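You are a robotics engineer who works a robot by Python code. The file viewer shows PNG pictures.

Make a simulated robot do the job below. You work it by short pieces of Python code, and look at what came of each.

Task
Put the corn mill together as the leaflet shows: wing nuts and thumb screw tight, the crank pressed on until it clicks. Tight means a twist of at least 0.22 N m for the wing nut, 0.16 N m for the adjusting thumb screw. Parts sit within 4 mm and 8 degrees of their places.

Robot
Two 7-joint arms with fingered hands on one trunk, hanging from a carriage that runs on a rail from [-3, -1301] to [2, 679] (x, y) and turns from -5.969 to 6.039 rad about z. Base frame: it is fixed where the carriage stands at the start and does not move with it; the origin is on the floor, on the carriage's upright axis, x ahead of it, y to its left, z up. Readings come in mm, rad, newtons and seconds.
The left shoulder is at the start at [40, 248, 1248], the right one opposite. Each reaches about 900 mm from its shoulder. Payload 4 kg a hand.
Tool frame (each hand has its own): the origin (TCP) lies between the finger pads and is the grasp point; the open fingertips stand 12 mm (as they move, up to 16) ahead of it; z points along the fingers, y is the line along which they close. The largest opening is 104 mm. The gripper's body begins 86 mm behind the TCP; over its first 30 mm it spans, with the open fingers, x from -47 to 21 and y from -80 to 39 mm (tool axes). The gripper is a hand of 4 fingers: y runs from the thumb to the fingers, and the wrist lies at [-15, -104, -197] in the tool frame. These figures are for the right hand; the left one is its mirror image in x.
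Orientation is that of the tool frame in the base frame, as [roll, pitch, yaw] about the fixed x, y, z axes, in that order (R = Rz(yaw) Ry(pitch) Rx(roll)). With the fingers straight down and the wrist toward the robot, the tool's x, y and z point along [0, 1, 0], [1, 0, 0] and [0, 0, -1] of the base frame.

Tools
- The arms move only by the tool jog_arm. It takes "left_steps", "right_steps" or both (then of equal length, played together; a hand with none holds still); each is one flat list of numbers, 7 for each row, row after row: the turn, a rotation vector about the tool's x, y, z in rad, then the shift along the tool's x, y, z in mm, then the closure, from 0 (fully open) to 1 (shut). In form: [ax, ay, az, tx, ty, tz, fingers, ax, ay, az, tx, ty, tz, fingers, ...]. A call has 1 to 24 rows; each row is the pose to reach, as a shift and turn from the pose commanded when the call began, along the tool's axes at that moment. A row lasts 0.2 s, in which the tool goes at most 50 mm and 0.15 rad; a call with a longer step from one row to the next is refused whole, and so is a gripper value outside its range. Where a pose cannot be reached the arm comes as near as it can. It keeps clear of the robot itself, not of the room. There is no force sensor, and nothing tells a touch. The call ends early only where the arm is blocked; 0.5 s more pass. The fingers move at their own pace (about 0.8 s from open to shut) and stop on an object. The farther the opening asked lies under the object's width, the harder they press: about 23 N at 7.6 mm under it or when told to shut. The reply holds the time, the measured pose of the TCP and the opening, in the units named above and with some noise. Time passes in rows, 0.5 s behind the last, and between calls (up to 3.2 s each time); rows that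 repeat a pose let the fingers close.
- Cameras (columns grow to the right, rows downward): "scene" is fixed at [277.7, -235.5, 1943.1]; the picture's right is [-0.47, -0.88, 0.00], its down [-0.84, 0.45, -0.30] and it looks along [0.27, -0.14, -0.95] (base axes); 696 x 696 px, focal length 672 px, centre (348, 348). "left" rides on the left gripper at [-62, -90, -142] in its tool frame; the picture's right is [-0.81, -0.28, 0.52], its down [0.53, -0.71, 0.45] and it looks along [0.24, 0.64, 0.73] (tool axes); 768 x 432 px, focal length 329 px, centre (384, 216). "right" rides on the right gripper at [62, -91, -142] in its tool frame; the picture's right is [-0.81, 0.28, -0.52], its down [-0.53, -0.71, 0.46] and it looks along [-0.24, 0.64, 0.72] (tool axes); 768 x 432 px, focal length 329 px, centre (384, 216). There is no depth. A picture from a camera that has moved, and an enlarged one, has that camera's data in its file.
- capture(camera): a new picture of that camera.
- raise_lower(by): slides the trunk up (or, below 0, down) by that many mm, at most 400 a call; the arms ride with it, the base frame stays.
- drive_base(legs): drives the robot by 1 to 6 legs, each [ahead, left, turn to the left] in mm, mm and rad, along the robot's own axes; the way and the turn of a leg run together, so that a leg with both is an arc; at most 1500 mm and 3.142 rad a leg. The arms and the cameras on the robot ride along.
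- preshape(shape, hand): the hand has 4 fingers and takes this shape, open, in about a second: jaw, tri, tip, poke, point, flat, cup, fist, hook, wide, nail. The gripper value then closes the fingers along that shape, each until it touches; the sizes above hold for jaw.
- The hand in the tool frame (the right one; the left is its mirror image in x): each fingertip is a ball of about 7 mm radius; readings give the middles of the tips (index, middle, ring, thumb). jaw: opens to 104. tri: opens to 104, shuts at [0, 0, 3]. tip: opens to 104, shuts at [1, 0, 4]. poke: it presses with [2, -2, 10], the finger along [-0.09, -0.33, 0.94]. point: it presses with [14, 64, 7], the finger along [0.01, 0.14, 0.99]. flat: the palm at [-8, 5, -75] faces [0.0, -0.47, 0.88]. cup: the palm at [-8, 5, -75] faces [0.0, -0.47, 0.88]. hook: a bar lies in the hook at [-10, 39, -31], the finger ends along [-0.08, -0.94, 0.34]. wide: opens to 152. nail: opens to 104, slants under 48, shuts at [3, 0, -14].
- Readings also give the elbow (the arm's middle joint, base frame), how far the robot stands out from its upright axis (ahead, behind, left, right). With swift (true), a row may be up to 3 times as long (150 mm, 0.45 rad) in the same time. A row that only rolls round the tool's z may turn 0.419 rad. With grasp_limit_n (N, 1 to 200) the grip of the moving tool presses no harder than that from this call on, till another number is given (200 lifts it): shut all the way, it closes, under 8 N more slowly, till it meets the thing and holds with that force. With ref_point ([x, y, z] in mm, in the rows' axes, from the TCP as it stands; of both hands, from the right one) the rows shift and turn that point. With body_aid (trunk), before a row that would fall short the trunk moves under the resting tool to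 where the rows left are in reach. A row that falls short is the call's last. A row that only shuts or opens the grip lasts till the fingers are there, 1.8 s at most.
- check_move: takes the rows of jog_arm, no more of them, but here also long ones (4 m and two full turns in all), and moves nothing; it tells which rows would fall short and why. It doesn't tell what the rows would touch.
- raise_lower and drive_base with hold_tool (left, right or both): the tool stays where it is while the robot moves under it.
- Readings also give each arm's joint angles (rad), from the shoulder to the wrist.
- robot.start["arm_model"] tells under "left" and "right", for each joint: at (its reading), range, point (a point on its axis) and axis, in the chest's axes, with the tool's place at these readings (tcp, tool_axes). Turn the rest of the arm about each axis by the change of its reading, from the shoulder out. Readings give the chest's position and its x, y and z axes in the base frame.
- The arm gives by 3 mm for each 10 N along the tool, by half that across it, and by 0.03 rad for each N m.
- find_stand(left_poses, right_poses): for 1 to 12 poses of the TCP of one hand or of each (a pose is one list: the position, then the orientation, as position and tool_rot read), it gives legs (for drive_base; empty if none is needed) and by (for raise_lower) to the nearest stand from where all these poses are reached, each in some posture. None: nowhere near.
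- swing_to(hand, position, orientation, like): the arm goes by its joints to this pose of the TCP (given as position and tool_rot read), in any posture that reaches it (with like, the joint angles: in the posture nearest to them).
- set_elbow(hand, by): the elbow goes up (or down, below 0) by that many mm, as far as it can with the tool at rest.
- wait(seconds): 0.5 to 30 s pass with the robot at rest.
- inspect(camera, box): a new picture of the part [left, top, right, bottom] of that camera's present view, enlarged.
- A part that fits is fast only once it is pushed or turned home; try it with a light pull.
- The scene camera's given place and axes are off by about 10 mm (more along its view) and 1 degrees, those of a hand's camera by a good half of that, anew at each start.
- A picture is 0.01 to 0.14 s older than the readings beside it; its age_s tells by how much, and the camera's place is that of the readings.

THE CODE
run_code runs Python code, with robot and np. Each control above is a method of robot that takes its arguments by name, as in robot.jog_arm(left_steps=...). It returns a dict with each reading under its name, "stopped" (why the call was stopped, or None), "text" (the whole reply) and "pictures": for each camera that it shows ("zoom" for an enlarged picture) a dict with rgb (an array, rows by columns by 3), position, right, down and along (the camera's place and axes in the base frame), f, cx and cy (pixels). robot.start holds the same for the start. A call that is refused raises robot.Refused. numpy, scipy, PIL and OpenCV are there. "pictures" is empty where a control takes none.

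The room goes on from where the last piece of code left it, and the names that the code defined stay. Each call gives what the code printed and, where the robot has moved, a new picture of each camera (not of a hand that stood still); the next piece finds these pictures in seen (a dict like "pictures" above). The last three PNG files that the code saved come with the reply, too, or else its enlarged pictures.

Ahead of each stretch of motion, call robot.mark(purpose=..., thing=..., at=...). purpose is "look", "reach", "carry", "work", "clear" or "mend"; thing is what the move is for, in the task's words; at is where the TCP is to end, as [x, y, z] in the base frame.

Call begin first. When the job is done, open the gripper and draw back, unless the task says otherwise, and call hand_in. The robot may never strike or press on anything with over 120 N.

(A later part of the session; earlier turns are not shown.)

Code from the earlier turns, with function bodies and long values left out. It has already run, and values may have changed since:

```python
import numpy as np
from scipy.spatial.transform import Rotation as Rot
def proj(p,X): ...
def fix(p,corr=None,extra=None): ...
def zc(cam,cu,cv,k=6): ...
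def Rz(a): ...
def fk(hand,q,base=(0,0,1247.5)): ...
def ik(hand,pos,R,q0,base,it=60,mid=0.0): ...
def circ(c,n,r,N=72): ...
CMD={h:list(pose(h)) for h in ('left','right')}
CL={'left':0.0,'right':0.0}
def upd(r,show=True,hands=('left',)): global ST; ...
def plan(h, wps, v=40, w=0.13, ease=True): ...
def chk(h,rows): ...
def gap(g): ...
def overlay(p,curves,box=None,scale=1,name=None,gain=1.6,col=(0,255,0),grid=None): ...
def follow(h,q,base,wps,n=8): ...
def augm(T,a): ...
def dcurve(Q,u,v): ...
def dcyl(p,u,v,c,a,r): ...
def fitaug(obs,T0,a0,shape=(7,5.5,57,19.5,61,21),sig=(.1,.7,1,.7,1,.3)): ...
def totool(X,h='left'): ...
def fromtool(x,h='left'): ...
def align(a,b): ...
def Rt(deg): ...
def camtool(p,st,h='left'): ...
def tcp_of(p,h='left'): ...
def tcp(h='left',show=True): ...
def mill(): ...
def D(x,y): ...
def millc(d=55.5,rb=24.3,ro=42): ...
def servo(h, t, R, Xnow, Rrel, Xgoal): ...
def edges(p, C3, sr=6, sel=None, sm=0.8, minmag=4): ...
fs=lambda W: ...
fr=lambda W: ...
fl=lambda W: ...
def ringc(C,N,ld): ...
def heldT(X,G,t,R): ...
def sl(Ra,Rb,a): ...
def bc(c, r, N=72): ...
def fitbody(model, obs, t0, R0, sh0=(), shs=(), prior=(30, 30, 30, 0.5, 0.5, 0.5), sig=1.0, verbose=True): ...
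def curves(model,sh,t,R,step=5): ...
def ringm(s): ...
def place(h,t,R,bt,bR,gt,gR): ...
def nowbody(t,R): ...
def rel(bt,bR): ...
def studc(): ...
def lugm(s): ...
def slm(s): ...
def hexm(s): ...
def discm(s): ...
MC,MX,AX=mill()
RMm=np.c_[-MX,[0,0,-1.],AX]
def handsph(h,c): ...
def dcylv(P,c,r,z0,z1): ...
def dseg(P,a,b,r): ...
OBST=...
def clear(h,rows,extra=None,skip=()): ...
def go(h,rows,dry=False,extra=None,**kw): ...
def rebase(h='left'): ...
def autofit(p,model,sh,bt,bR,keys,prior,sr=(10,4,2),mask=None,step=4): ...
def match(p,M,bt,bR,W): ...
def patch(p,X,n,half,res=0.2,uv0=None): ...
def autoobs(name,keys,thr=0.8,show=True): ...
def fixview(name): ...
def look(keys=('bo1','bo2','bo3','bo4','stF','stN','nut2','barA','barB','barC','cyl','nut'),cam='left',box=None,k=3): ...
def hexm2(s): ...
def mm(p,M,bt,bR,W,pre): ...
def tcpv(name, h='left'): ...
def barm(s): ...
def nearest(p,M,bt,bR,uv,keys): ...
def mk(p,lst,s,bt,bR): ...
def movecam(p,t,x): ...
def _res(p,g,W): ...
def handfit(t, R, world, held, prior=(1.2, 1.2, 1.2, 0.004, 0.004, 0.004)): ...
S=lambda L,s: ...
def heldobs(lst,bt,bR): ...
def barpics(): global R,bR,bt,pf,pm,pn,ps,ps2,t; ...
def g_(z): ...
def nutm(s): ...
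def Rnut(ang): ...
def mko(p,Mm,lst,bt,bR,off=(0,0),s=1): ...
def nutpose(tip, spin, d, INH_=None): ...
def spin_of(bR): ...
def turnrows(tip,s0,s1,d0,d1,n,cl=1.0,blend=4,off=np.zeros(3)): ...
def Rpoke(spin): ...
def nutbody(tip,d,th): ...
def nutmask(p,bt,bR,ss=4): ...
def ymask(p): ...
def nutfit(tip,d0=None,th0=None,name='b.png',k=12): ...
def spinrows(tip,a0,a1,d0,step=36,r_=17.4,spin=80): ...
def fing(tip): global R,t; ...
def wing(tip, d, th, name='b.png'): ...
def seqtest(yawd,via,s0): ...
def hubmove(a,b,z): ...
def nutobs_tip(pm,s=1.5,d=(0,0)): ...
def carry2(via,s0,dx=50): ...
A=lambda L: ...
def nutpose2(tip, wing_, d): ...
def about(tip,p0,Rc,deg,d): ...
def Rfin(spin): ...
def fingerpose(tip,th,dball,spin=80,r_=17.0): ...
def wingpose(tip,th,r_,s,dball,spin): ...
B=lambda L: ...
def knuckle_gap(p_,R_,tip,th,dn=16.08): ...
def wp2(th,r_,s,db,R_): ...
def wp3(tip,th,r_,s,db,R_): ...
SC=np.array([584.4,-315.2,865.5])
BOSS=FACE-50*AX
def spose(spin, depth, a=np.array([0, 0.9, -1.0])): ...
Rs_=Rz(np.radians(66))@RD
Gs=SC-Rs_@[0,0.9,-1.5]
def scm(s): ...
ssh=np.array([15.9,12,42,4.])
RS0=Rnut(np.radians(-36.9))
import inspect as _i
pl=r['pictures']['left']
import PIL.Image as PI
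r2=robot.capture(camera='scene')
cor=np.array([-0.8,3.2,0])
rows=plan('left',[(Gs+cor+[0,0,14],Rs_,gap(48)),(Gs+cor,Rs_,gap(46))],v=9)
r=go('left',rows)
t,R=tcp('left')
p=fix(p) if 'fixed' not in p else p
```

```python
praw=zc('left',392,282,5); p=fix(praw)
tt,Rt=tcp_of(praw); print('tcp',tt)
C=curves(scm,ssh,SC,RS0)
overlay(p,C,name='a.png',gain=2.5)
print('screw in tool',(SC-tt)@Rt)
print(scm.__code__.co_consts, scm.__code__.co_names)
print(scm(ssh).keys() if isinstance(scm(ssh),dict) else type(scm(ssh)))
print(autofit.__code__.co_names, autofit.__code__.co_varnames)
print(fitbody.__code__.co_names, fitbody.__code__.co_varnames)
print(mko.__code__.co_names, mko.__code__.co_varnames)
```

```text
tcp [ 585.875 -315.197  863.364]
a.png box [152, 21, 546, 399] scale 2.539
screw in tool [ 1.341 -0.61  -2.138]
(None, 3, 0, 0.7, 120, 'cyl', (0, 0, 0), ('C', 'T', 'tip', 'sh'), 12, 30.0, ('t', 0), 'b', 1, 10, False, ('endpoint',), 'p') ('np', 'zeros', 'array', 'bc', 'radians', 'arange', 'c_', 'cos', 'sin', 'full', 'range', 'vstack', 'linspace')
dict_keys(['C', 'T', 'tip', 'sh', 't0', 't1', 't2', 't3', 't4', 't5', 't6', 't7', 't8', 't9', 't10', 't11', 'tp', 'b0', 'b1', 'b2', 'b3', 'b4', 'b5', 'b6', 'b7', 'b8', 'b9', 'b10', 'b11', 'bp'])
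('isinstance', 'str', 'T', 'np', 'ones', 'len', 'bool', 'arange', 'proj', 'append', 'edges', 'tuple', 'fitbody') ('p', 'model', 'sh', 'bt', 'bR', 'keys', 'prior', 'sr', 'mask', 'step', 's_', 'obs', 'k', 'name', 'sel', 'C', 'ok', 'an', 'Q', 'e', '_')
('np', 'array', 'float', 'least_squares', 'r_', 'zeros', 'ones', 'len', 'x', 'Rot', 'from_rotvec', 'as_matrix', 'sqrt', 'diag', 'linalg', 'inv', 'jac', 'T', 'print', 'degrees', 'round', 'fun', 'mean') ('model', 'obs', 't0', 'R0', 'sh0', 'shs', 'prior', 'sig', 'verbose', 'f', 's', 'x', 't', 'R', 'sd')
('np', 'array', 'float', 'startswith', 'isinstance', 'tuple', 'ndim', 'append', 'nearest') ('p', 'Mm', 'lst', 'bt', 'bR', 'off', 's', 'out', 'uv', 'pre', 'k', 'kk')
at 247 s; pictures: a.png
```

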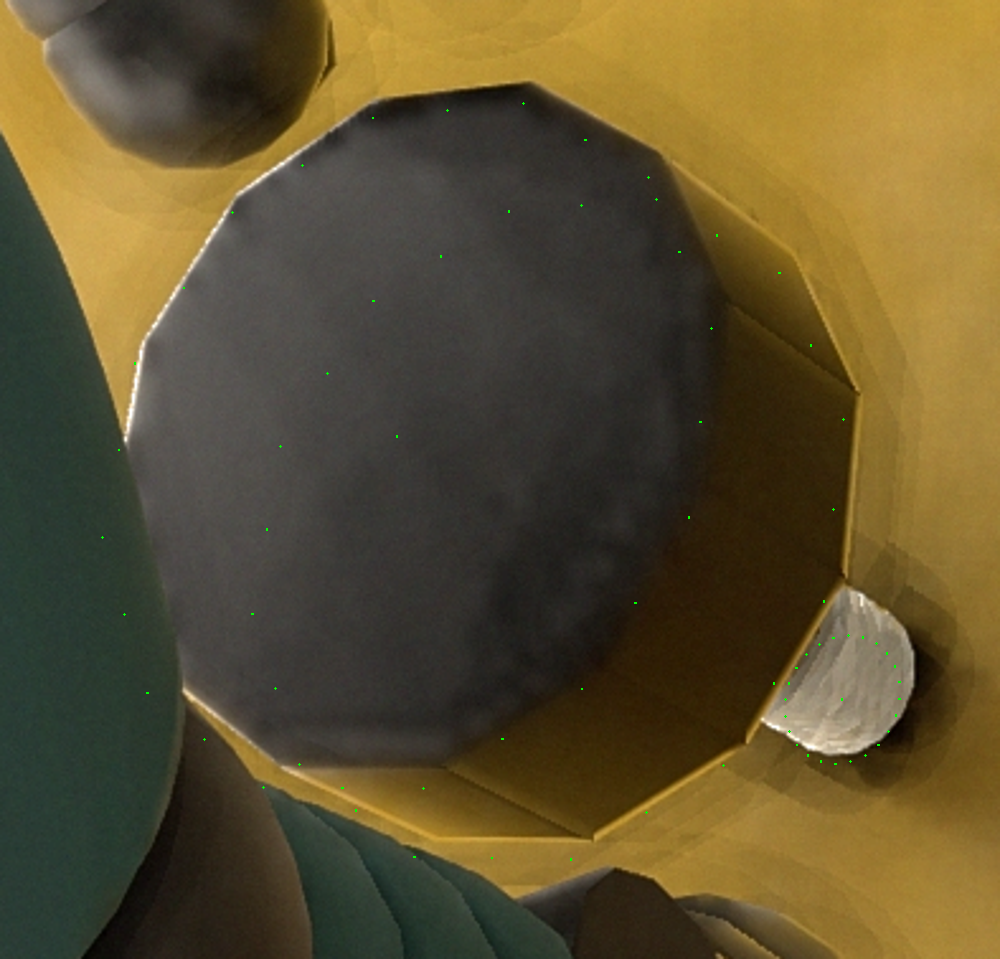

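```python
P0,R0=CMD['left']; P0=P0.copy()
rows=[]
for g in [gap(38),gap(30),gap(24),1.0,1.0,1.0]:
    rows+= [0,0,0,0,-0.3,-0.3,g]
r=robot.jog_arm(left_steps=rows); 
CMD['left'][0]=P0+R0@np.array([0,-0.3,-0.3]); CL['left']=1.0; upd(r)
praw=zc('left',392,282,5); p=fix(praw)
tt,Rt=tcp_of(praw); print('tcp',tt)
C=curves(scm,ssh,SC,RS0,step=1)
overlay(p,C,name='a.png',gain=2.5)
```

```text
t 248.9 stopped None
left [ 583.6 -315.7  863.6] dev [ 0.488 -2.604 -0.7  ] rotdev [-0.004 -0.003 -0.002] gap 25.8 
 q [1.04, 0.794, -1.386, 1.723, 0.759, -1.927, 2.417] elbow [413.1, -74.3, 1122.0] 
 tips [[-7.3, 20.8, 3.0], [10.2, 20.3, 3.3], [25.2, -4.7, -64.6], [0.3, -17.5, 1.8]]
base [1.5, -399.9, -0.397] [-0.4, -400.0, 1243.6]
tcp [ 585.789 -315.238  863.731]
a.png box [154, 22, 547, 399] scale 2.543
at 249 s; pictures: scene, left, a.png
```

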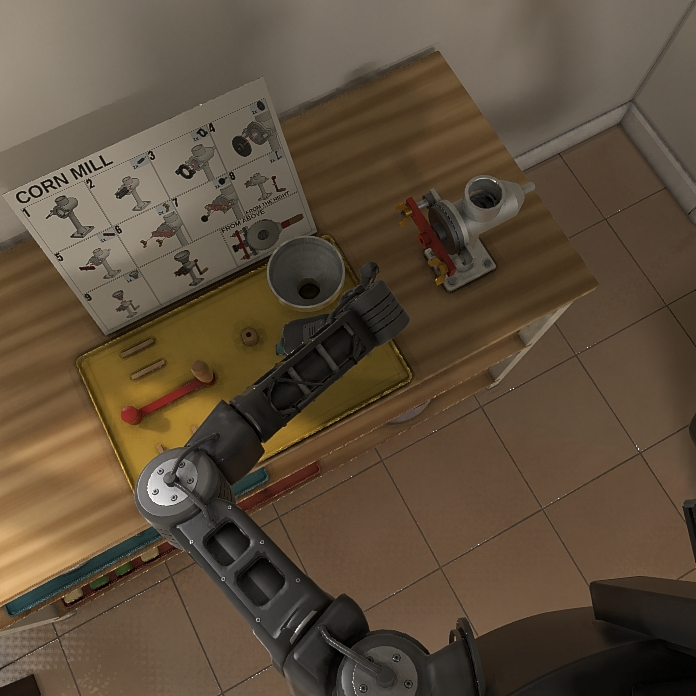

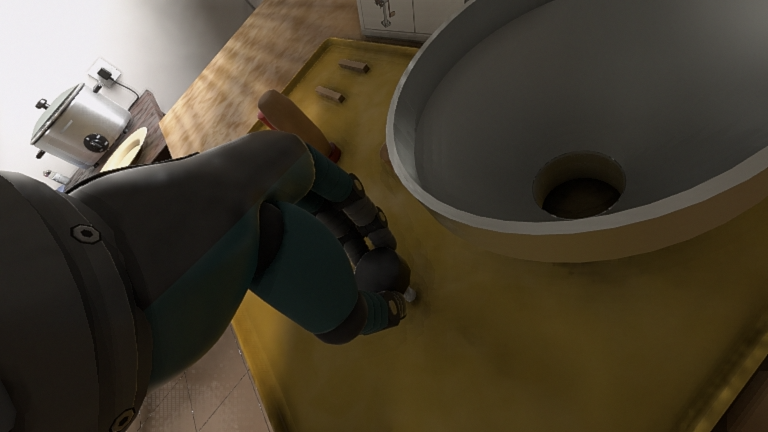

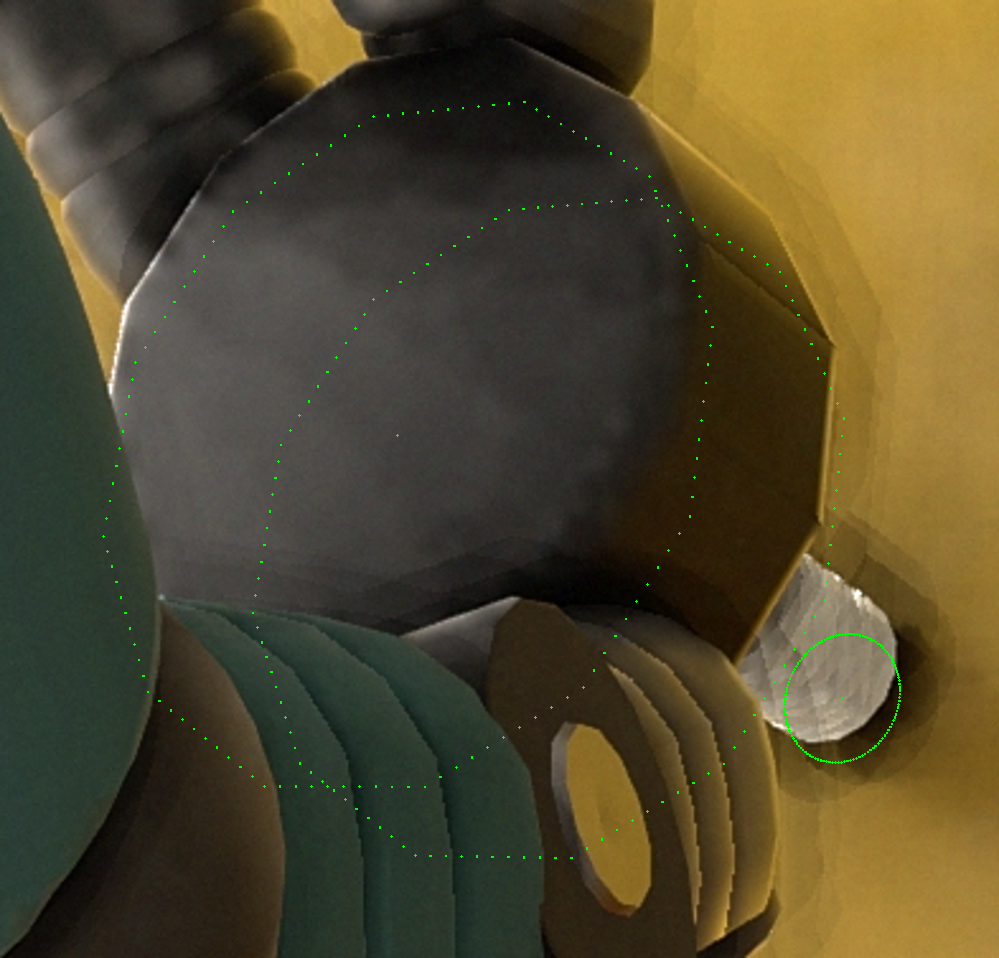

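```python
from scipy.optimize import least_squares
Mm=scm(ssh)
print(Mm['t0'],Mm['t1'],Mm['b0'],Mm['tip'][:2] if not isinstance(Mm['tip'],tuple) else Mm['tip'], Mm['sh'])
def sverts(z,Rr=15.9):
    a=np.radians(np.arange(12)*30.0); return np.c_[Rr*np.cos(a),Rr*np.sin(a),np.full(12,z)]
def tipc(z=42,r=4,N=180):
    a=np.linspace(0,2*np.pi,N,endpoint=False); return np.c_[r*np.cos(a),r*np.sin(a),np.full(N,z)]
def P2(p,X):
    X=np.atleast_2d(X); d=X-np.array(p['position']); z=d@np.array(p['along'])
    return np.c_[p['cx']+p['f']*(d@np.array(p['right']))/z, p['cy']+p['f']*(d@np.array(p['down']))/z]
print(P2(p,SC), proj(p,SC))
def segd(Q,u,closed=True):
    A=Q; B=np.roll(Q,-1,0) if closed else Q[1:]
    if not closed: A=Q[:-1]
    d=B-A; s=np.clip(((u-A)*d).sum(1)/np.maximum((d*d).sum(1),1e-9),0,1); e=u-(A+s[:,None]*d)
    i=np.argmin((e*e).sum(1)); n=np.array([d[i,1],-d[i,0]]); n/=np.linalg.norm(n)+1e-9
    return np.sign(e[i]@n)*np.linalg.norm(e[i])
def scrfit(views,t0,R0,prior=(3,3,3,0.1,0.1,0.3),verbose=True):
    # views: list of (p, dict(top=[],bot=[],tip=[],shank=[]), sig)
    def f(x):
        t=t0+x[:3]; R=R0@Rot.from_rotvec(x[3:]).as_matrix(); res=list(x/np.array(prior))
        for p,o,sg in views:
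            for k,z in (('top',0),('bot',12)):
                Q=P2(p,t+sverts(z)@R.T)
                for u in o.get(k,[]):
                    i=np.argmin(((Q-u)**2).sum(1)); res+=list((Q[i]-u)/sg)
                for u in o.get(k+'e',[]): res.append(segd(Q,np.array(u))/sg)
            Q=P2(p,t+tipc()@R.T)
            for u in o.get('tip',[]): res.append(segd(Q,np.array(u))/sg)
            for u in o.get('shank',[]):
                d=np.array(p['along'])*p['f']+np.array(p['right'])*(u[0]-p['cx'])+np.array(p['down'])*(u[1]-p['cy']); d/=np.linalg.norm(d)
                n=np.cross(d,R[:,2]); n/=np.linalg.norm(n); rng=np.linalg.norm(t+R[:,2]*30-p['position'])
                res.append((abs((t-np.array(p['position']))@n)-4)*p['f']/rng/sg)
        return np.array(res)
    s=least_squares(f,np.zeros(6)); t=t0+s.x[:3]; R=R0@Rot.from_rotvec(s.x[3:]).as_matrix()
    if verbose: print('fit',s.x[:3].round(2),np.degrees(s.x[3:]).round(1),'sd',np.sqrt(np.diag(np.linalg.inv(s.jac.T@s.jac))).round(3),'rms',np.sqrt((s.fun[6:]**2).mean()).round(2))
    return t,R
def UV(L,box,sc): return [np.array(box[:2])+np.array(u)/sc for u in L]
bx,sc=[154,22],2.543
o=dict(top=UV([(127,302),(222,158),(358,63),(510,38),(643,103),(703,243)],bx,sc),bot=UV([(770,213),(834,344),(820,521)],bx,sc),tip=UV([(897,650),(893,680),(868,718),(835,738),(805,740)],bx,sc),shank=UV([(815,560),(860,592),(770,725)],bx,sc))
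ts,Rs2=scrfit([(p,o,1.5)],SC+[0,2,0],RS0)
print('in tool',(ts-tt)@Rt, 'axis',Rs2[:,2]@Rt,'tip',(ts+42*Rs2[:,2]-tt)@Rt)
overlay(p,curves(scm,ssh,ts,Rs2,step=1),name='a.png',gain=2.5)
```

```text
[15.9  0.   0. ] [13.77  7.95  0.  ] [15.9  0.  12. ] [[ 3.3    0.    42.   ]
 [ 3.295  0.173 42.   ]] ('cyl', (0, 0, 0), np.float64(4.0))
[[310.434 193.167]] [[310.434 193.167]]
fit [2.15 0.25 0.66] [ 1.  -1.9 -2.3] sd [0.076 0.446 0.559 0.004 0.004 0.005] rms 0.62
in tool [ 0.247  2.395 -2.434] axis [ 0.025 -0.028  0.999] tip [ 1.3    1.223 39.537]
a.png box [151, 0, 541, 373] scale 2.566
at 249 s; pictures: a.png
```

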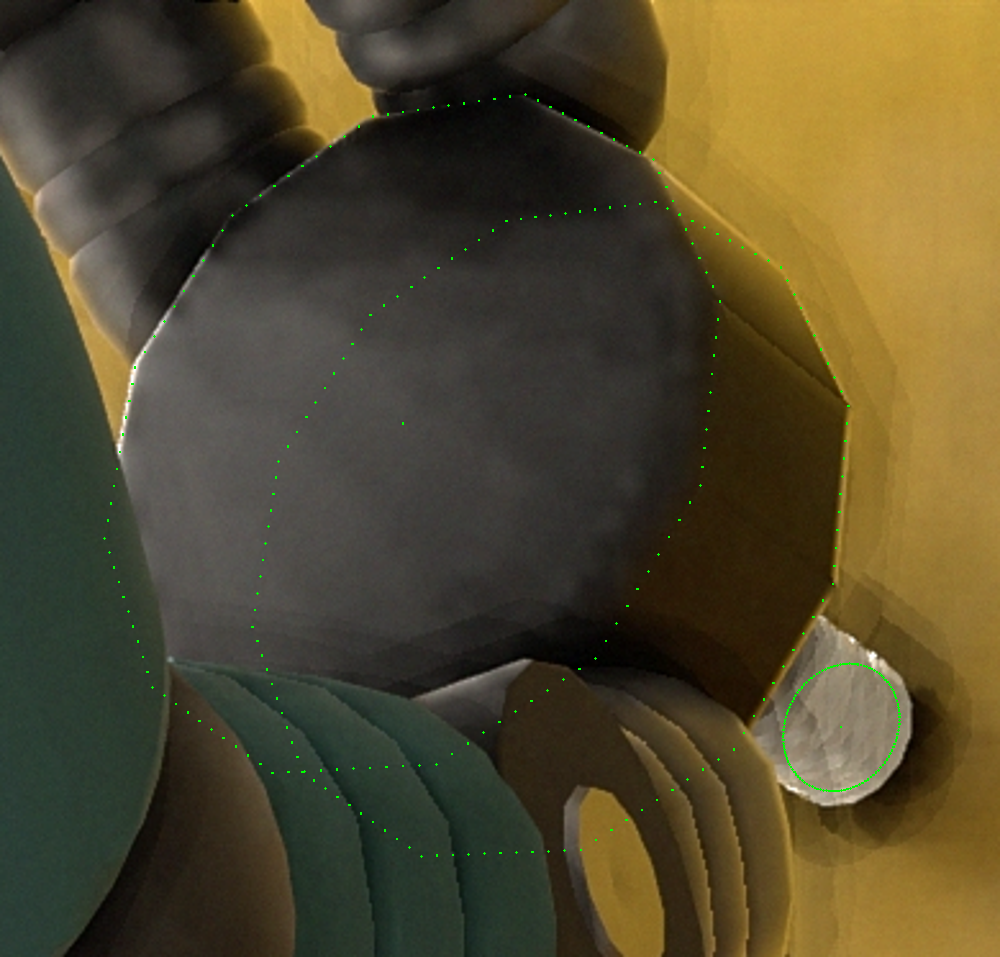

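```python
SIN=[(ts-tt)@Rt, Rt.T@Rs2]   # screw pose in tool
def spose2(spin,depth):
    Rt_=RMm@Rz(np.radians(spin))
    # tilt the tool so that the screw axis is along AX
    ax=SIN[1][:,2]; Rt_=Rt_@align(ax,np.array([0,0,1.0]))
    tip=SIN[0]+42*ax
    return BOSS+AX*depth-Rt_@tip, Rt_
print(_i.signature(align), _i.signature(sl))
Pm,Rm=spose2(-40,-12); print(Pm,Rm@SIN[1][:,2],AX, spose(-40,-12)[0])
P0,R0=CMD['left']
for s0 in (-40,-55,-70):
    Pm,Rm=spose2(s0,-12)
    wps=[(P0+[0,0,30],R0,1.0),(P0+[-6,-15,85],sl(R0,Rm,0.15),1.0),(np.array([590,-400,995.]),sl(R0,Rm,0.6),1.0),(Pm-AX*25,Rm,1.0),(Pm,Rm,1.0)]
    rows=plan('left',wps,v=30)
    go('left',rows,dry=True,extra=np.array([[0,0,40.]]))
```

```text
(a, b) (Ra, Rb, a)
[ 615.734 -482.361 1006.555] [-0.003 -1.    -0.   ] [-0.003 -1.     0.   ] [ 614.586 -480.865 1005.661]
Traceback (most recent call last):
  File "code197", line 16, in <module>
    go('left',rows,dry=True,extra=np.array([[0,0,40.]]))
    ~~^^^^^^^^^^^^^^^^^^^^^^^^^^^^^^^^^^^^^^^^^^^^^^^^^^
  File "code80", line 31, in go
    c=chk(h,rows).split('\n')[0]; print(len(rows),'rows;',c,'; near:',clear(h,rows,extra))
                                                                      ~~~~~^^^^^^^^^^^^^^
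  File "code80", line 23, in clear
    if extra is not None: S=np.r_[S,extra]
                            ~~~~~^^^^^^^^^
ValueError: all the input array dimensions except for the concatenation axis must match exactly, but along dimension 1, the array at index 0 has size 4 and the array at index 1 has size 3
at 249 s; pictures: scene
```

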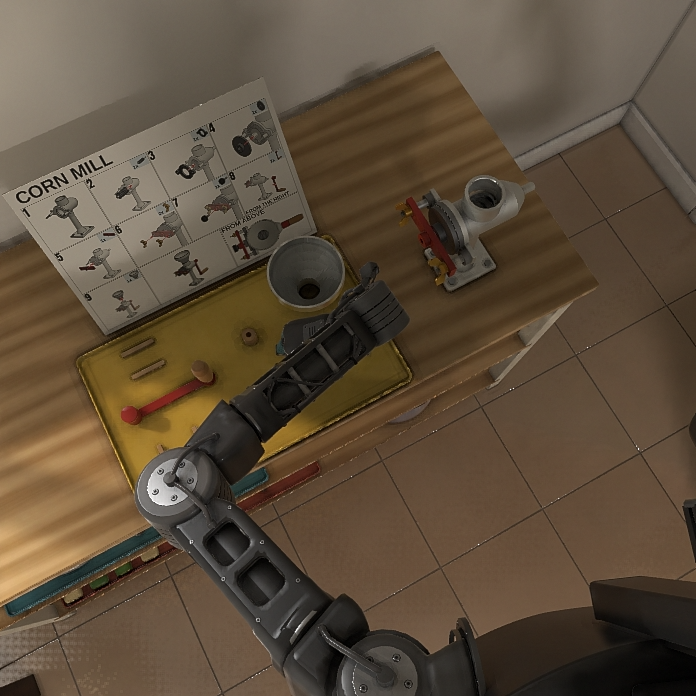

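```python
EX=np.array([[1,1,36.,5],[0,2,4,16]])
for s0 in (-40,-55,-70):
    Pm,Rm=spose2(s0,-12)
    wps=[(P0+[0,0,30],R0,1.0),(P0+[-6,-15,85],sl(R0,Rm,0.15),1.0),(np.array([590,-400,995.]),sl(R0,Rm,0.6),1.0),(Pm-AX*25,Rm,1.0),(Pm,Rm,1.0)]
    rows=plan('left',wps,v=30)
    go('left',rows,dry=True,extra=EX)
    print(chk('left',rows)[:600])
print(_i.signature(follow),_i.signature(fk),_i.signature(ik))
print(robot.start['arm_model']['left'])
```

```text
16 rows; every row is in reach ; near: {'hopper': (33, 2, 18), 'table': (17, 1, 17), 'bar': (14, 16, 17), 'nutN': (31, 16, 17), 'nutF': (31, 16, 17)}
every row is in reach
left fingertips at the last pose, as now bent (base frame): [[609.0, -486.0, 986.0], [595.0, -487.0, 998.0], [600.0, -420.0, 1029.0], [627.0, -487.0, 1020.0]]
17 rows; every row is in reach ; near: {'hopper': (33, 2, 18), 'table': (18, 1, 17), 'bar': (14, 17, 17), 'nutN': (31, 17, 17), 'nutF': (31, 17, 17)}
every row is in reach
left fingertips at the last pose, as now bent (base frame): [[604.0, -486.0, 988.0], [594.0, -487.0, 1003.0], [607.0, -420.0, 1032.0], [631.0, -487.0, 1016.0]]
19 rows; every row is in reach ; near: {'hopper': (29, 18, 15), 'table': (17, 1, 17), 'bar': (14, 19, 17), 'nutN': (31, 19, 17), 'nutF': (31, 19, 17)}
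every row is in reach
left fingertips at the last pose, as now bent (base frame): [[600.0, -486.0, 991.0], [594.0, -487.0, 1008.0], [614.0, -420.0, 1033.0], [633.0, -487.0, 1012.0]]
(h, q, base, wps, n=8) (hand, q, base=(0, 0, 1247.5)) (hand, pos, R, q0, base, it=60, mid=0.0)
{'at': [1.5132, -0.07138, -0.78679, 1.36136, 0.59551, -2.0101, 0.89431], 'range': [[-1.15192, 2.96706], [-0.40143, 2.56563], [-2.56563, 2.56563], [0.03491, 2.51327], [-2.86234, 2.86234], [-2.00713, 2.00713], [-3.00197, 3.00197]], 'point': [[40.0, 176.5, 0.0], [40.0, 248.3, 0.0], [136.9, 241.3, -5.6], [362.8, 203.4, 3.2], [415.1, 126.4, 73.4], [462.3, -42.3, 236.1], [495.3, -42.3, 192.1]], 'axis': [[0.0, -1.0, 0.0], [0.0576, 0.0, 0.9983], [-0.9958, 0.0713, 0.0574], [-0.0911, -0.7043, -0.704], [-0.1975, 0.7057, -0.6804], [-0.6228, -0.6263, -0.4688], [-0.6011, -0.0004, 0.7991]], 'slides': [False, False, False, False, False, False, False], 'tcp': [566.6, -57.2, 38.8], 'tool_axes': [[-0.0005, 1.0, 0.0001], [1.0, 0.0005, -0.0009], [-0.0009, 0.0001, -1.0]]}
at 249 s; pictures: scene
```

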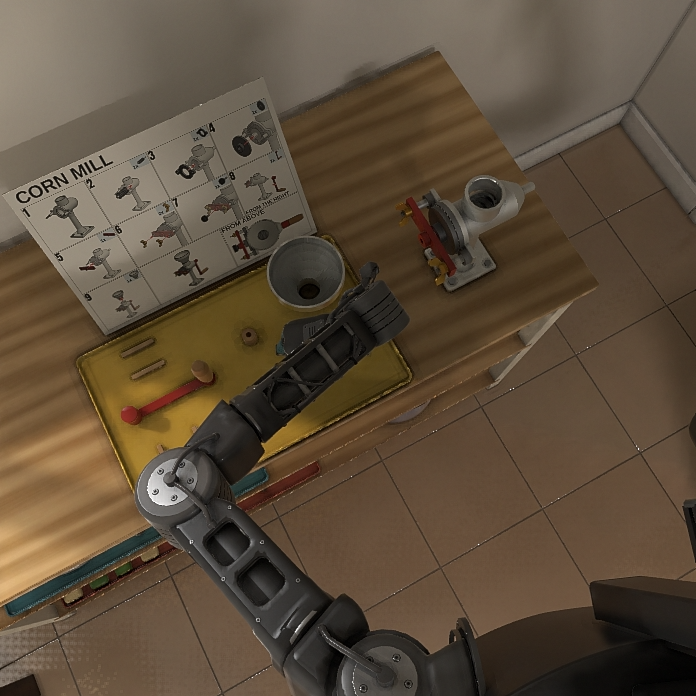

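```python
s0=-60
Pm,Rm=spose2(s0,-7)
robot.mark(purpose='carry',thing='thumb screw',at=[float(x) for x in spose2(s0,19)[0]])
wps=[(P0+[0,0,30],R0,1.0),(P0+[-6,-15,85],sl(R0,Rm,0.15),1.0),(np.array([590,-400,998.]),sl(R0,Rm,0.6),1.0),(Pm-AX*25,Rm,1.0),(Pm,Rm,1.0)]
rows=plan('left',wps,v=30)
r=go('left',rows,extra=EX)
tcp('left')
praw=zc('left',400,285,4); p=fix(praw); tt,Rt=tcp_of(praw)
ts=tt+Rt@SIN[0]; Rs2=Rt@SIN[1]
overlay(p,curves(scm,ssh,ts,Rs2,step=2)+[circ(BOSS,AX,4),circ(BOSS,AX,10)],box=[0,0,768,432],scale=1.5,name='a.png',gain=2.2)
ps=fix(zc('scene',418,243,10))
overlay(ps,curves(scm,ssh,ts,Rs2,step=2)+[circ(BOSS,AX,4),circ(BOSS,AX,10)],box=[0,0,696,696],scale=1.4,name='b.png',gain=1.8)
```

```text
18 rows; every row is in reach ; near: {'hopper': (33, 2, 18), 'table': (17, 1, 17), 'bar': (9, 18, 17), 'nutN': (30, 18, 17), 'nutF': (29, 18, 17)}
t 253.0 stopped None
left [ 616.3 -490.1 1004.2] dev [ 0.144 -2.738 -1.667] rotdev [ 0.    -0.002 -0.004] gap 25.5 
 q [1.007, 0.724, -1.054, 1.124, 2.389, -1.456, 2.691] elbow [418.0, -93.5, 1117.6] 
 tips [[-7.3, 20.8, 3.0], [9.7, 20.5, 3.7], [25.2, -5.6, -65.9], [0.3, -17.5, 1.8]]
base [1.5, -399.9, -0.397] [-0.7, -401.1, 1241.8]
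tcp [ 616.742 -490.081 1004.439] dev [ 0.586 -2.719 -1.428] rotdev [ 0.001 -0.002 -0.003]
a.png box [0, 0, 768, 432] scale 1.5
b.png box [0, 0, 696, 696] scale 1.4
at 253 s; pictures: scene, left, a.png, b.png
```

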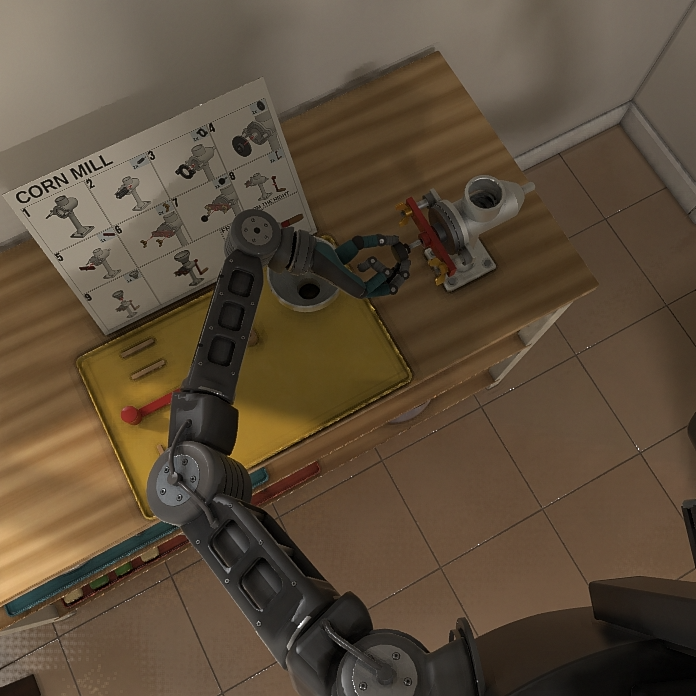

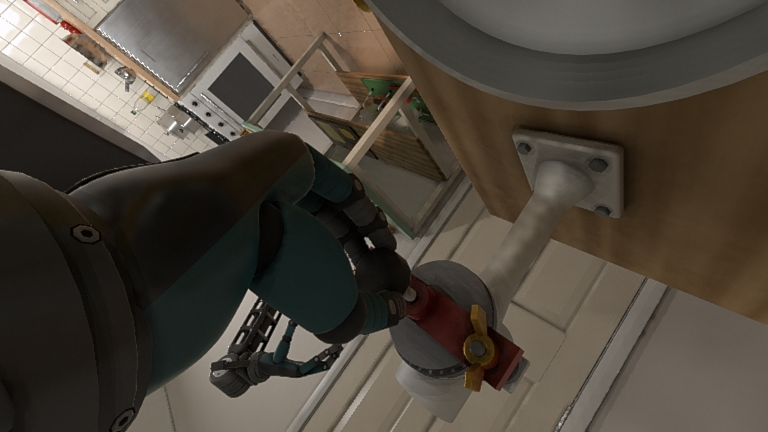

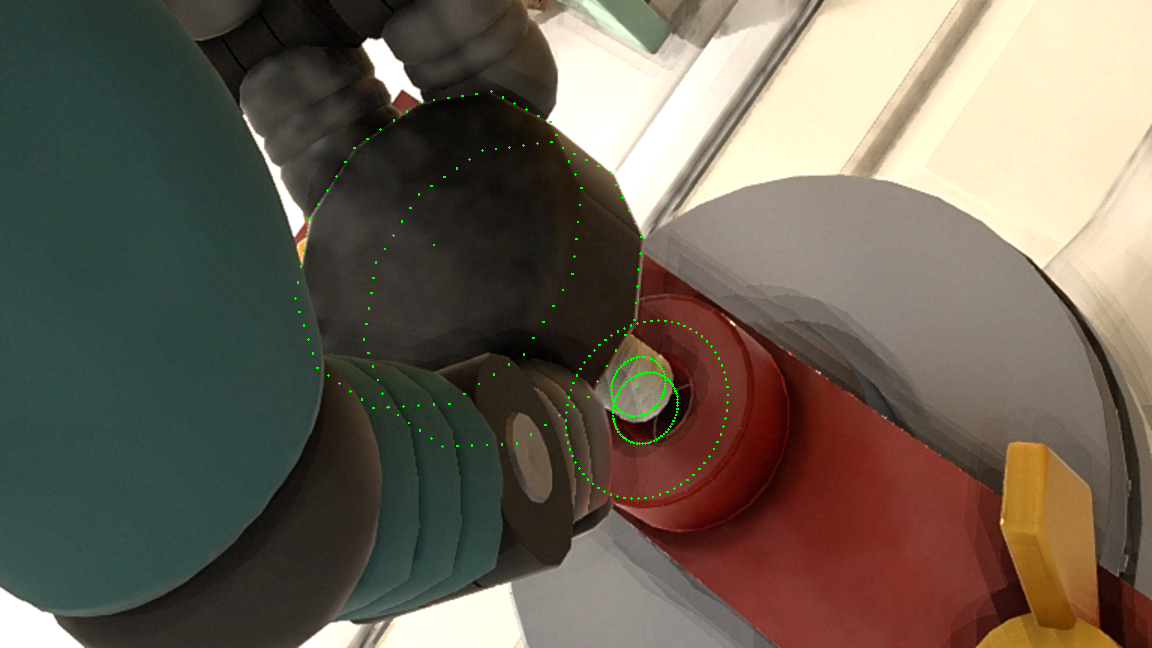

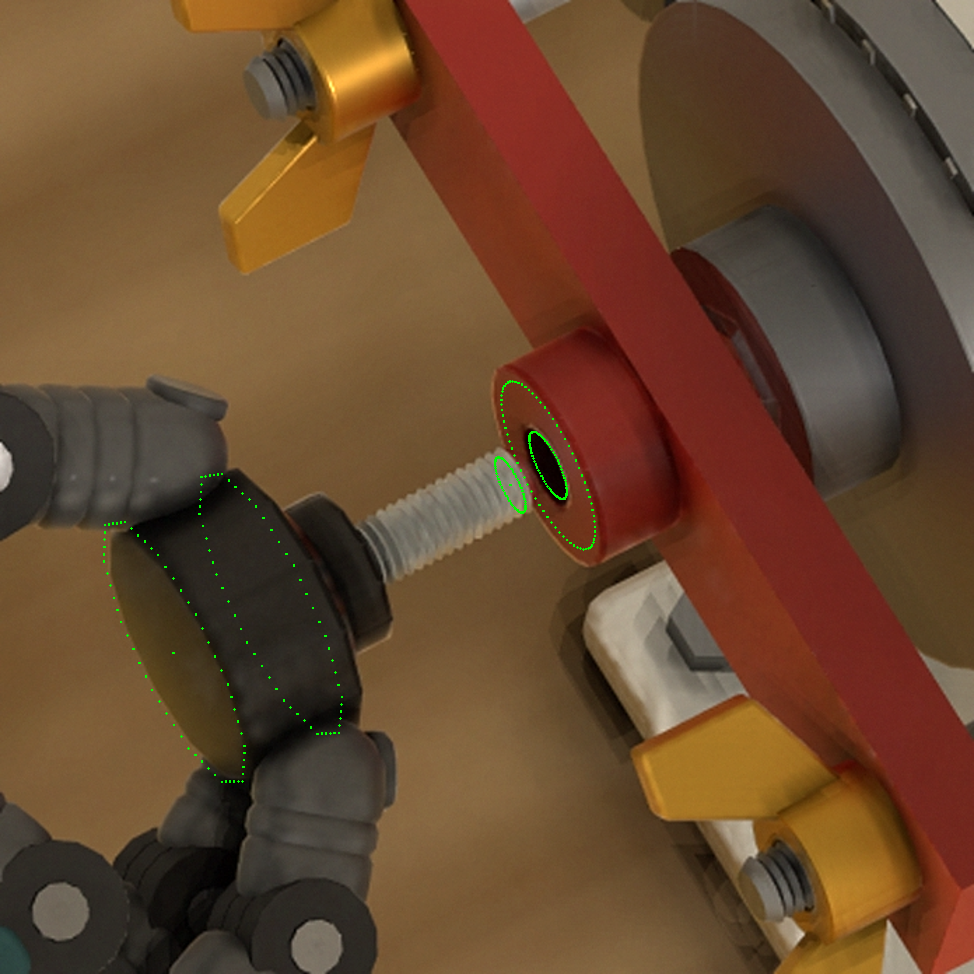

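```python
ph_raw=zc('left',414,299,9); ph=fix(ph_raw)
ps=fix(zc('scene',418,243,16))
overlay(ph,[circ(BOSS,AX,12)],box=[0,0,768,432],scale=1.5,name='a.png',gain=2.6,grid=50)
overlay(ps,[circ(BOSS,AX,12)],box=[0,0,696,696],scale=1.4,name='b.png',gain=1.8,grid=50)
```

```text
a.png box [0, 0, 768, 432] scale 1.5
b.png box [0, 0, 696, 696] scale 1.4
at 253 s; pictures: a.png, b.png
```

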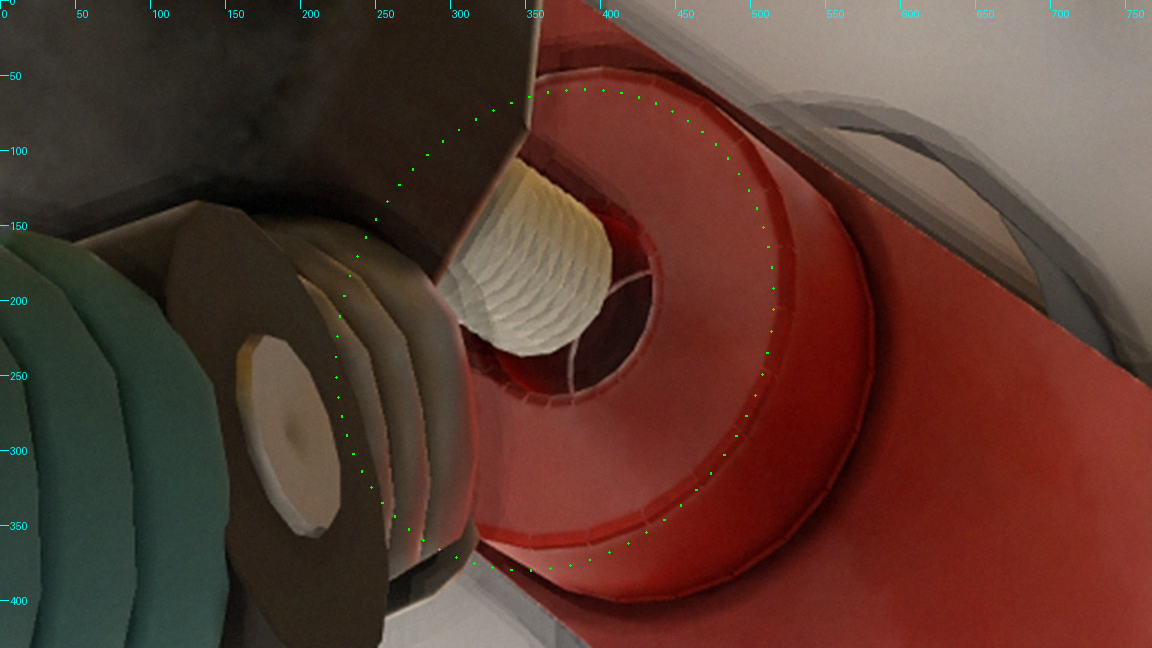

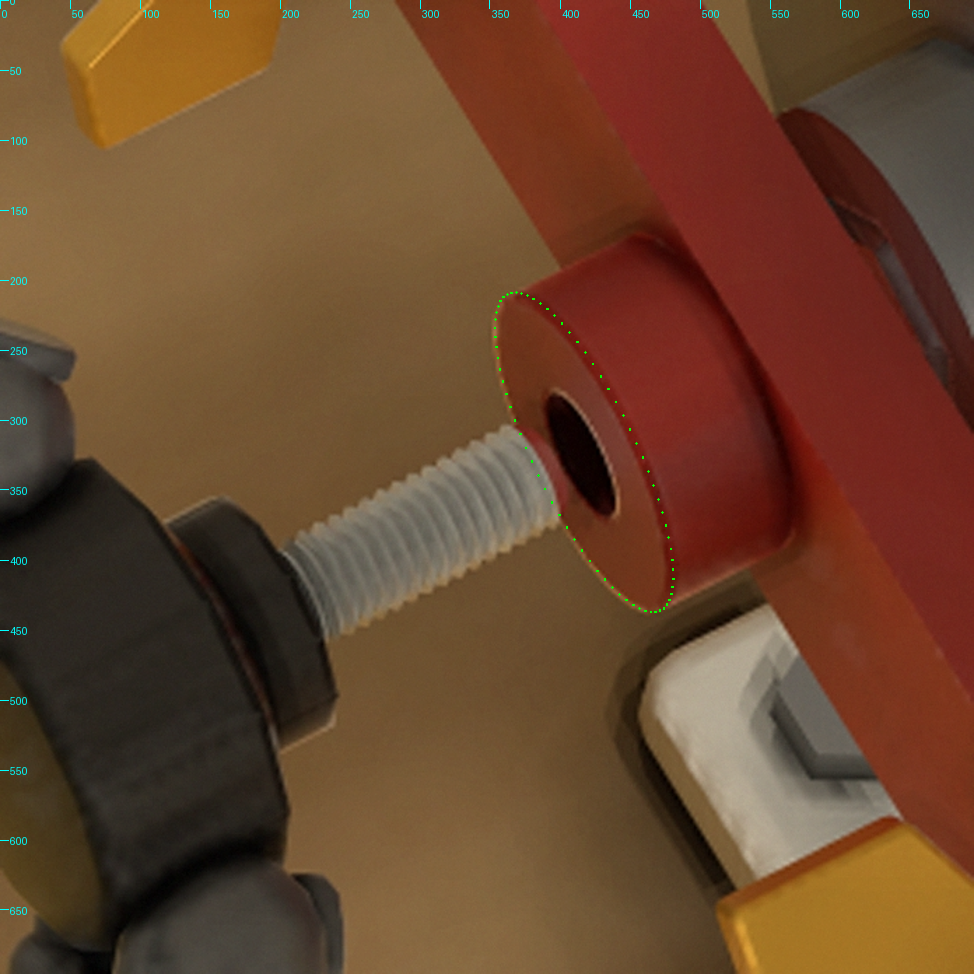

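```python
tt,Rt=tcp_of(ph_raw)
def shankres(p,u,t,ax,r=4):
    d=np.array(p['along'])*p['f']+np.array(p['right'])*(u[0]-p['cx'])+np.array(p['down'])*(u[1]-p['cy']); d/=np.linalg.norm(d)
    n=np.cross(d,ax); n/=np.linalg.norm(n); return abs((t-np.array(p['position']))@n)-r
oh1=UV([(602,66),(655,74),(705,99),(750,140),(782,195),(795,252),(795,315),(778,378),(748,440),(708,490),(652,526),(595,546),(535,548)],[0,0],1.5)
oh2=UV([(862,245),(875,305),(873,370),(858,432),(828,490),(785,540),(735,578),(680,598),(625,600)],[0,0],1.5)
os1=UV([(300,537),(400,482),(500,428),(345,633),(450,578),(550,527)],[0,0],1.4)
os2=UV([(530,440),(548,470),(558,505)],[0,0],1.4)
def f(x):
    d=x[:3]; res=list(d/2.0)+[(x[3]-10)/1.0,(x[4]-12)/0.3]
    Q=P2(ph,circ(BOSS+0.5*AX,AX,x[4],180)-d); res+=[segd(Q,u)/1.5 for u in oh1]
    Q=P2(ph,circ(BOSS+x[3]*AX,AX,x[4],180)-d); res+=[segd(Q,u)/1.5 for u in oh2]
    t=tt+d+Rt@SIN[0]; R=Rt@SIN[1]
    res+=[shankres(ps,u,t,R[:,2])/0.15 for u in os1]
    Q=P2(ps,t+tipc(42,3.5)@R.T); res+=[segd(Q,u)/5 for u in os2]
    return np.array(res)
s=least_squares(f,np.r_[0,-0.5,1.5,10,12]); print(s.x.round(2),s.fun.round(1),np.sqrt(np.diag(np.linalg.inv(s.jac.T@s.jac))).round(2))
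t=tt+s.x[:3]+Rt@SIN[0]; R=Rt@SIN[1]
tip=t+42*R[:,2]; print('tip-BOSS',tip-BOSS,'axis',R[:,2],AX, 'true tcp - cmd',tt+s.x[:3]-CMD['left'][0])
```

```text
[-0.36 -0.38  1.45  9.71 12.06] [-0.2 -0.2  0.7 -0.3  0.2  1.3  0.3 -1.1 -1.3 -0.9 -0.9 -0.3 -0.4  0.8  2.1  0.8  0.2 -1.2  2.2  0.7 -0.4 -0.4 -0.6 -0.5  0.5  0.3 -1.  -4.  -1.9 -0.2 -1.2
 -2.2 -2.7  0.2  0.2 -0.1] [0.06 0.13 0.04 0.12 0.05]
tip-BOSS [ 0.131  3.915 -0.042] axis [-0.006 -1.    -0.001] [-0.003 -1.     0.   ] true tcp - cmd [ 0.227 -3.094  0.018]
at 253 s; pictures: none, as the robot has not moved
```

```python
P0,R0=CMD['left']; P0=P0.copy(); R0=R0.copy()
PIN=P0+AX*3.9-np.array([0.13,0,-0.04])   # command for depth 0
RIN=R0.copy()
rows=plan('left',[(PIN+AX*5,RIN,1.0)],v=3.5)
r=go('left',rows)
def sv(k=11,name='b.png',depth=None,cu=420,cv=242):
    ps=fix(zc('scene',cu,cv,k))
    cs=[circ(BOSS,AX,12)]
    if depth is not None:
        cs+=[circ(BOSS+AX*(depth-42),AX,15.7,120),circ(BOSS+AX*(depth-30),AX,15.7,120)]
    overlay(ps,cs,box=[0,0,696,696],scale=1.4,name=name,gain=2.2)
    return ps
ps=sv(depth=5)
tcp('left')
```

```text
4 rows; every row is in reach ; near: {'bar': (30, 4, 0), 'nutN': (30, 4, 5), 'nutF': (31, 4, 0)}
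t 254.1 stopped None
left [ 617.6 -498.7 1006.1] dev [ 1.6   -2.438  0.193] rotdev [ 0.    -0.002 -0.004] gap 25.5 
 q [1.012, 0.71, -1.054, 1.121, 2.384, -1.449, 2.698] elbow [419.6, -97.9, 1114.9] 
 tips [[-7.3, 20.8, 3.0], [9.7, 20.5, 3.7], [25.2, -5.6, -65.9], [0.3, -17.5, 1.8]]
base [1.5, -399.9, -0.397] [-0.6, -401.3, 1241.8]
b.png box [0, 0, 696, 696] scale 1.4
tcp [ 616.243 -498.118 1007.378] dev [ 0.243 -1.856  1.471] rotdev [ 0.002 -0.    -0.004]
at 254 s; pictures: scene, left, b.png
```

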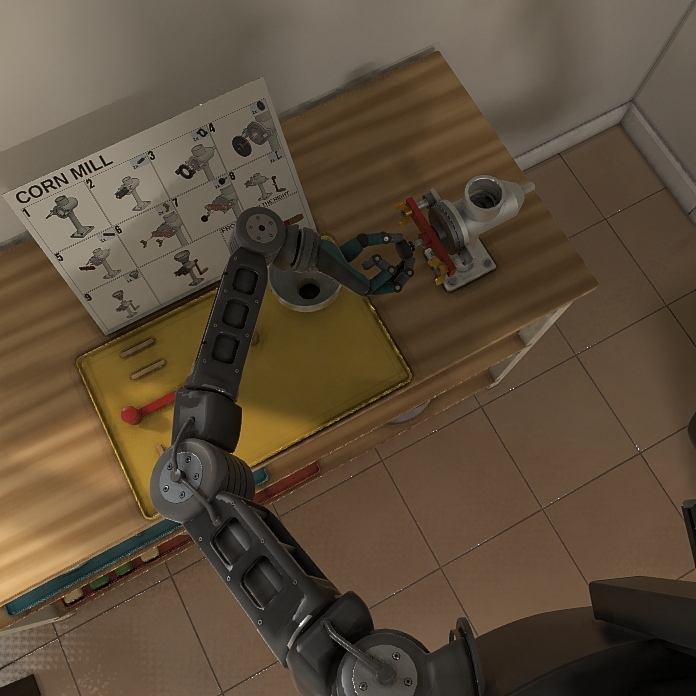

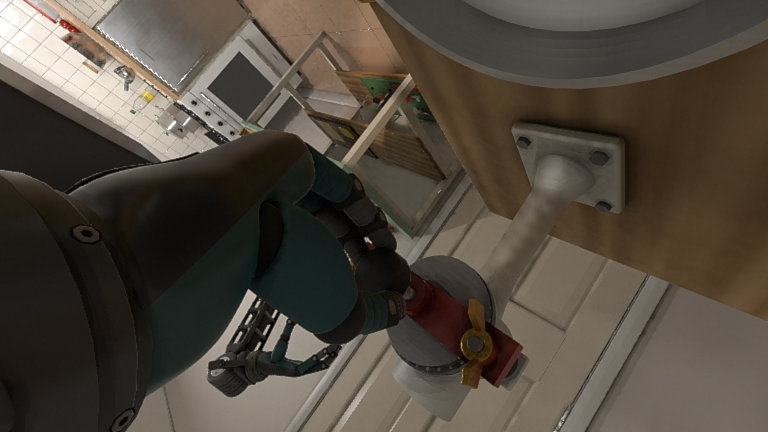

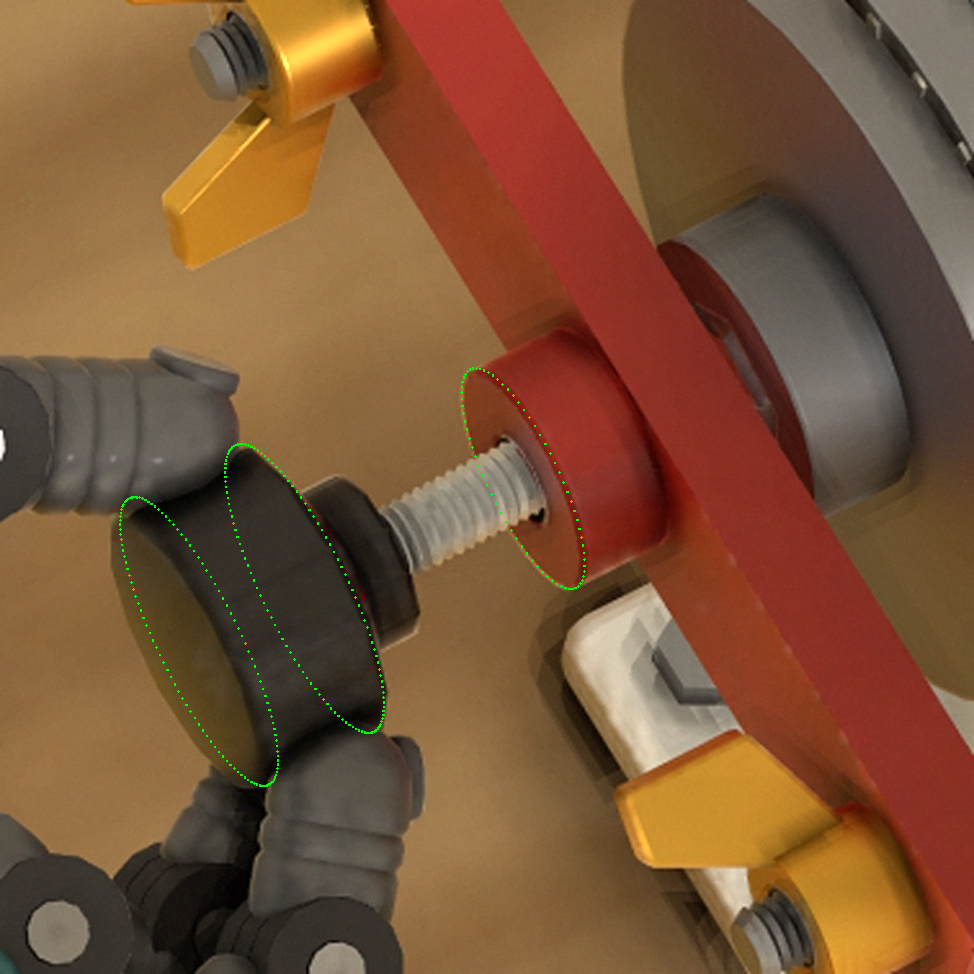

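```python
praw=zc('left',400,285,5); p=fix(praw); tt,Rt=tcp_of(praw)
overlay(p,curves(scm,ssh,tt+Rt@SIN[0],Rt@SIN[1],step=1)+[circ(BOSS+0.5*AX,AX,12,180)],box=[0,0,768,432],scale=1.6,name='a.png',gain=2.6)
```

```text
a.png box [0, 0, 768, 432] scale 1.6
at 254 s; pictures: a.png
```

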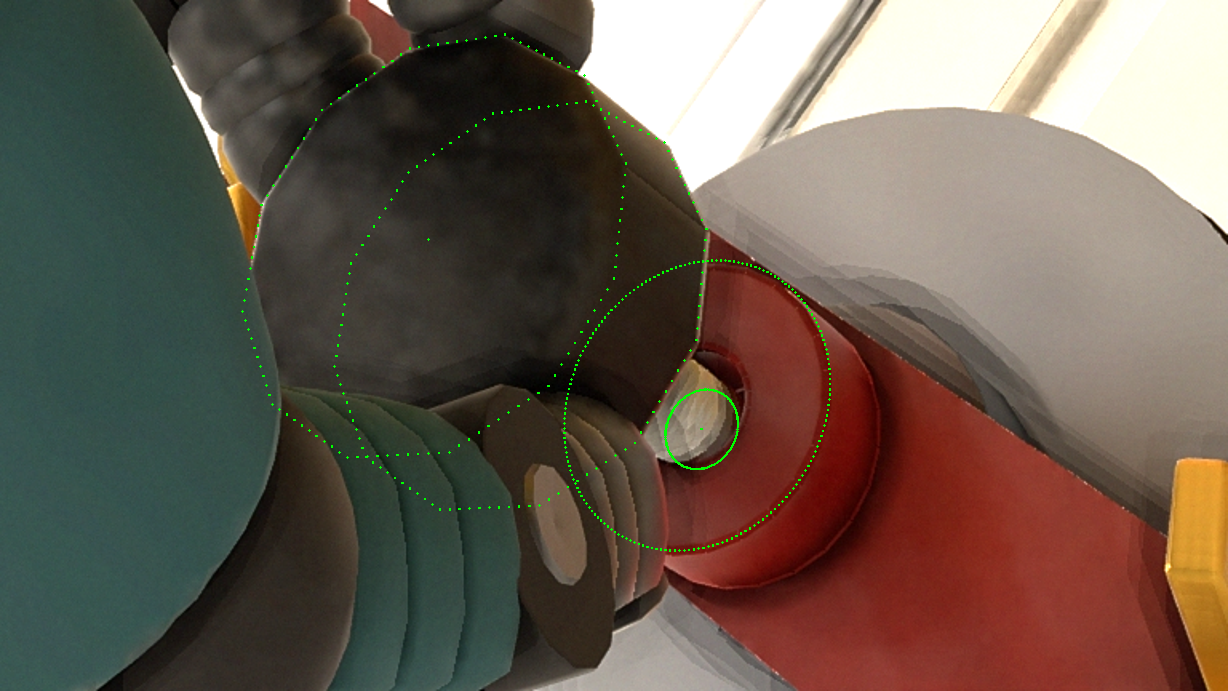

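```python
rows=plan('left',[(PIN+AX*12.5,RIN,1.0)],v=3.5)
r=go('left',rows)
ps=sv(depth=12)
tcp('left')
```

```text
3 rows; every row is in reach ; near: {'bar': (22, 3, 0), 'nutN': (26, 3, 5), 'nutF': (26, 3, 0)}
t 255.1 stopped None
left [ 616.9 -506.8 1005.5] dev [ 0.922 -3.038 -0.407] rotdev [ 0.    -0.002 -0.004] gap 25.5 
 q [1.019, 0.688, -1.058, 1.105, 2.375, -1.443, 2.702] elbow [420.8, -106.9, 1115.1] 
 tips [[-7.3, 20.8, 3.0], [9.7, 20.5, 3.7], [25.2, -5.6, -65.9], [0.7, -18.2, 1.7]]
base [1.5, -399.9, -0.397] [-0.6, -401.3, 1241.8]
b.png box [0, 0, 696, 696] scale 1.4
tcp [ 616.471 -506.682 1005.78 ] dev [ 0.492 -2.92  -0.127] rotdev [ 0.001 -0.003 -0.002]
at 255 s; pictures: scene, left, b.png
```

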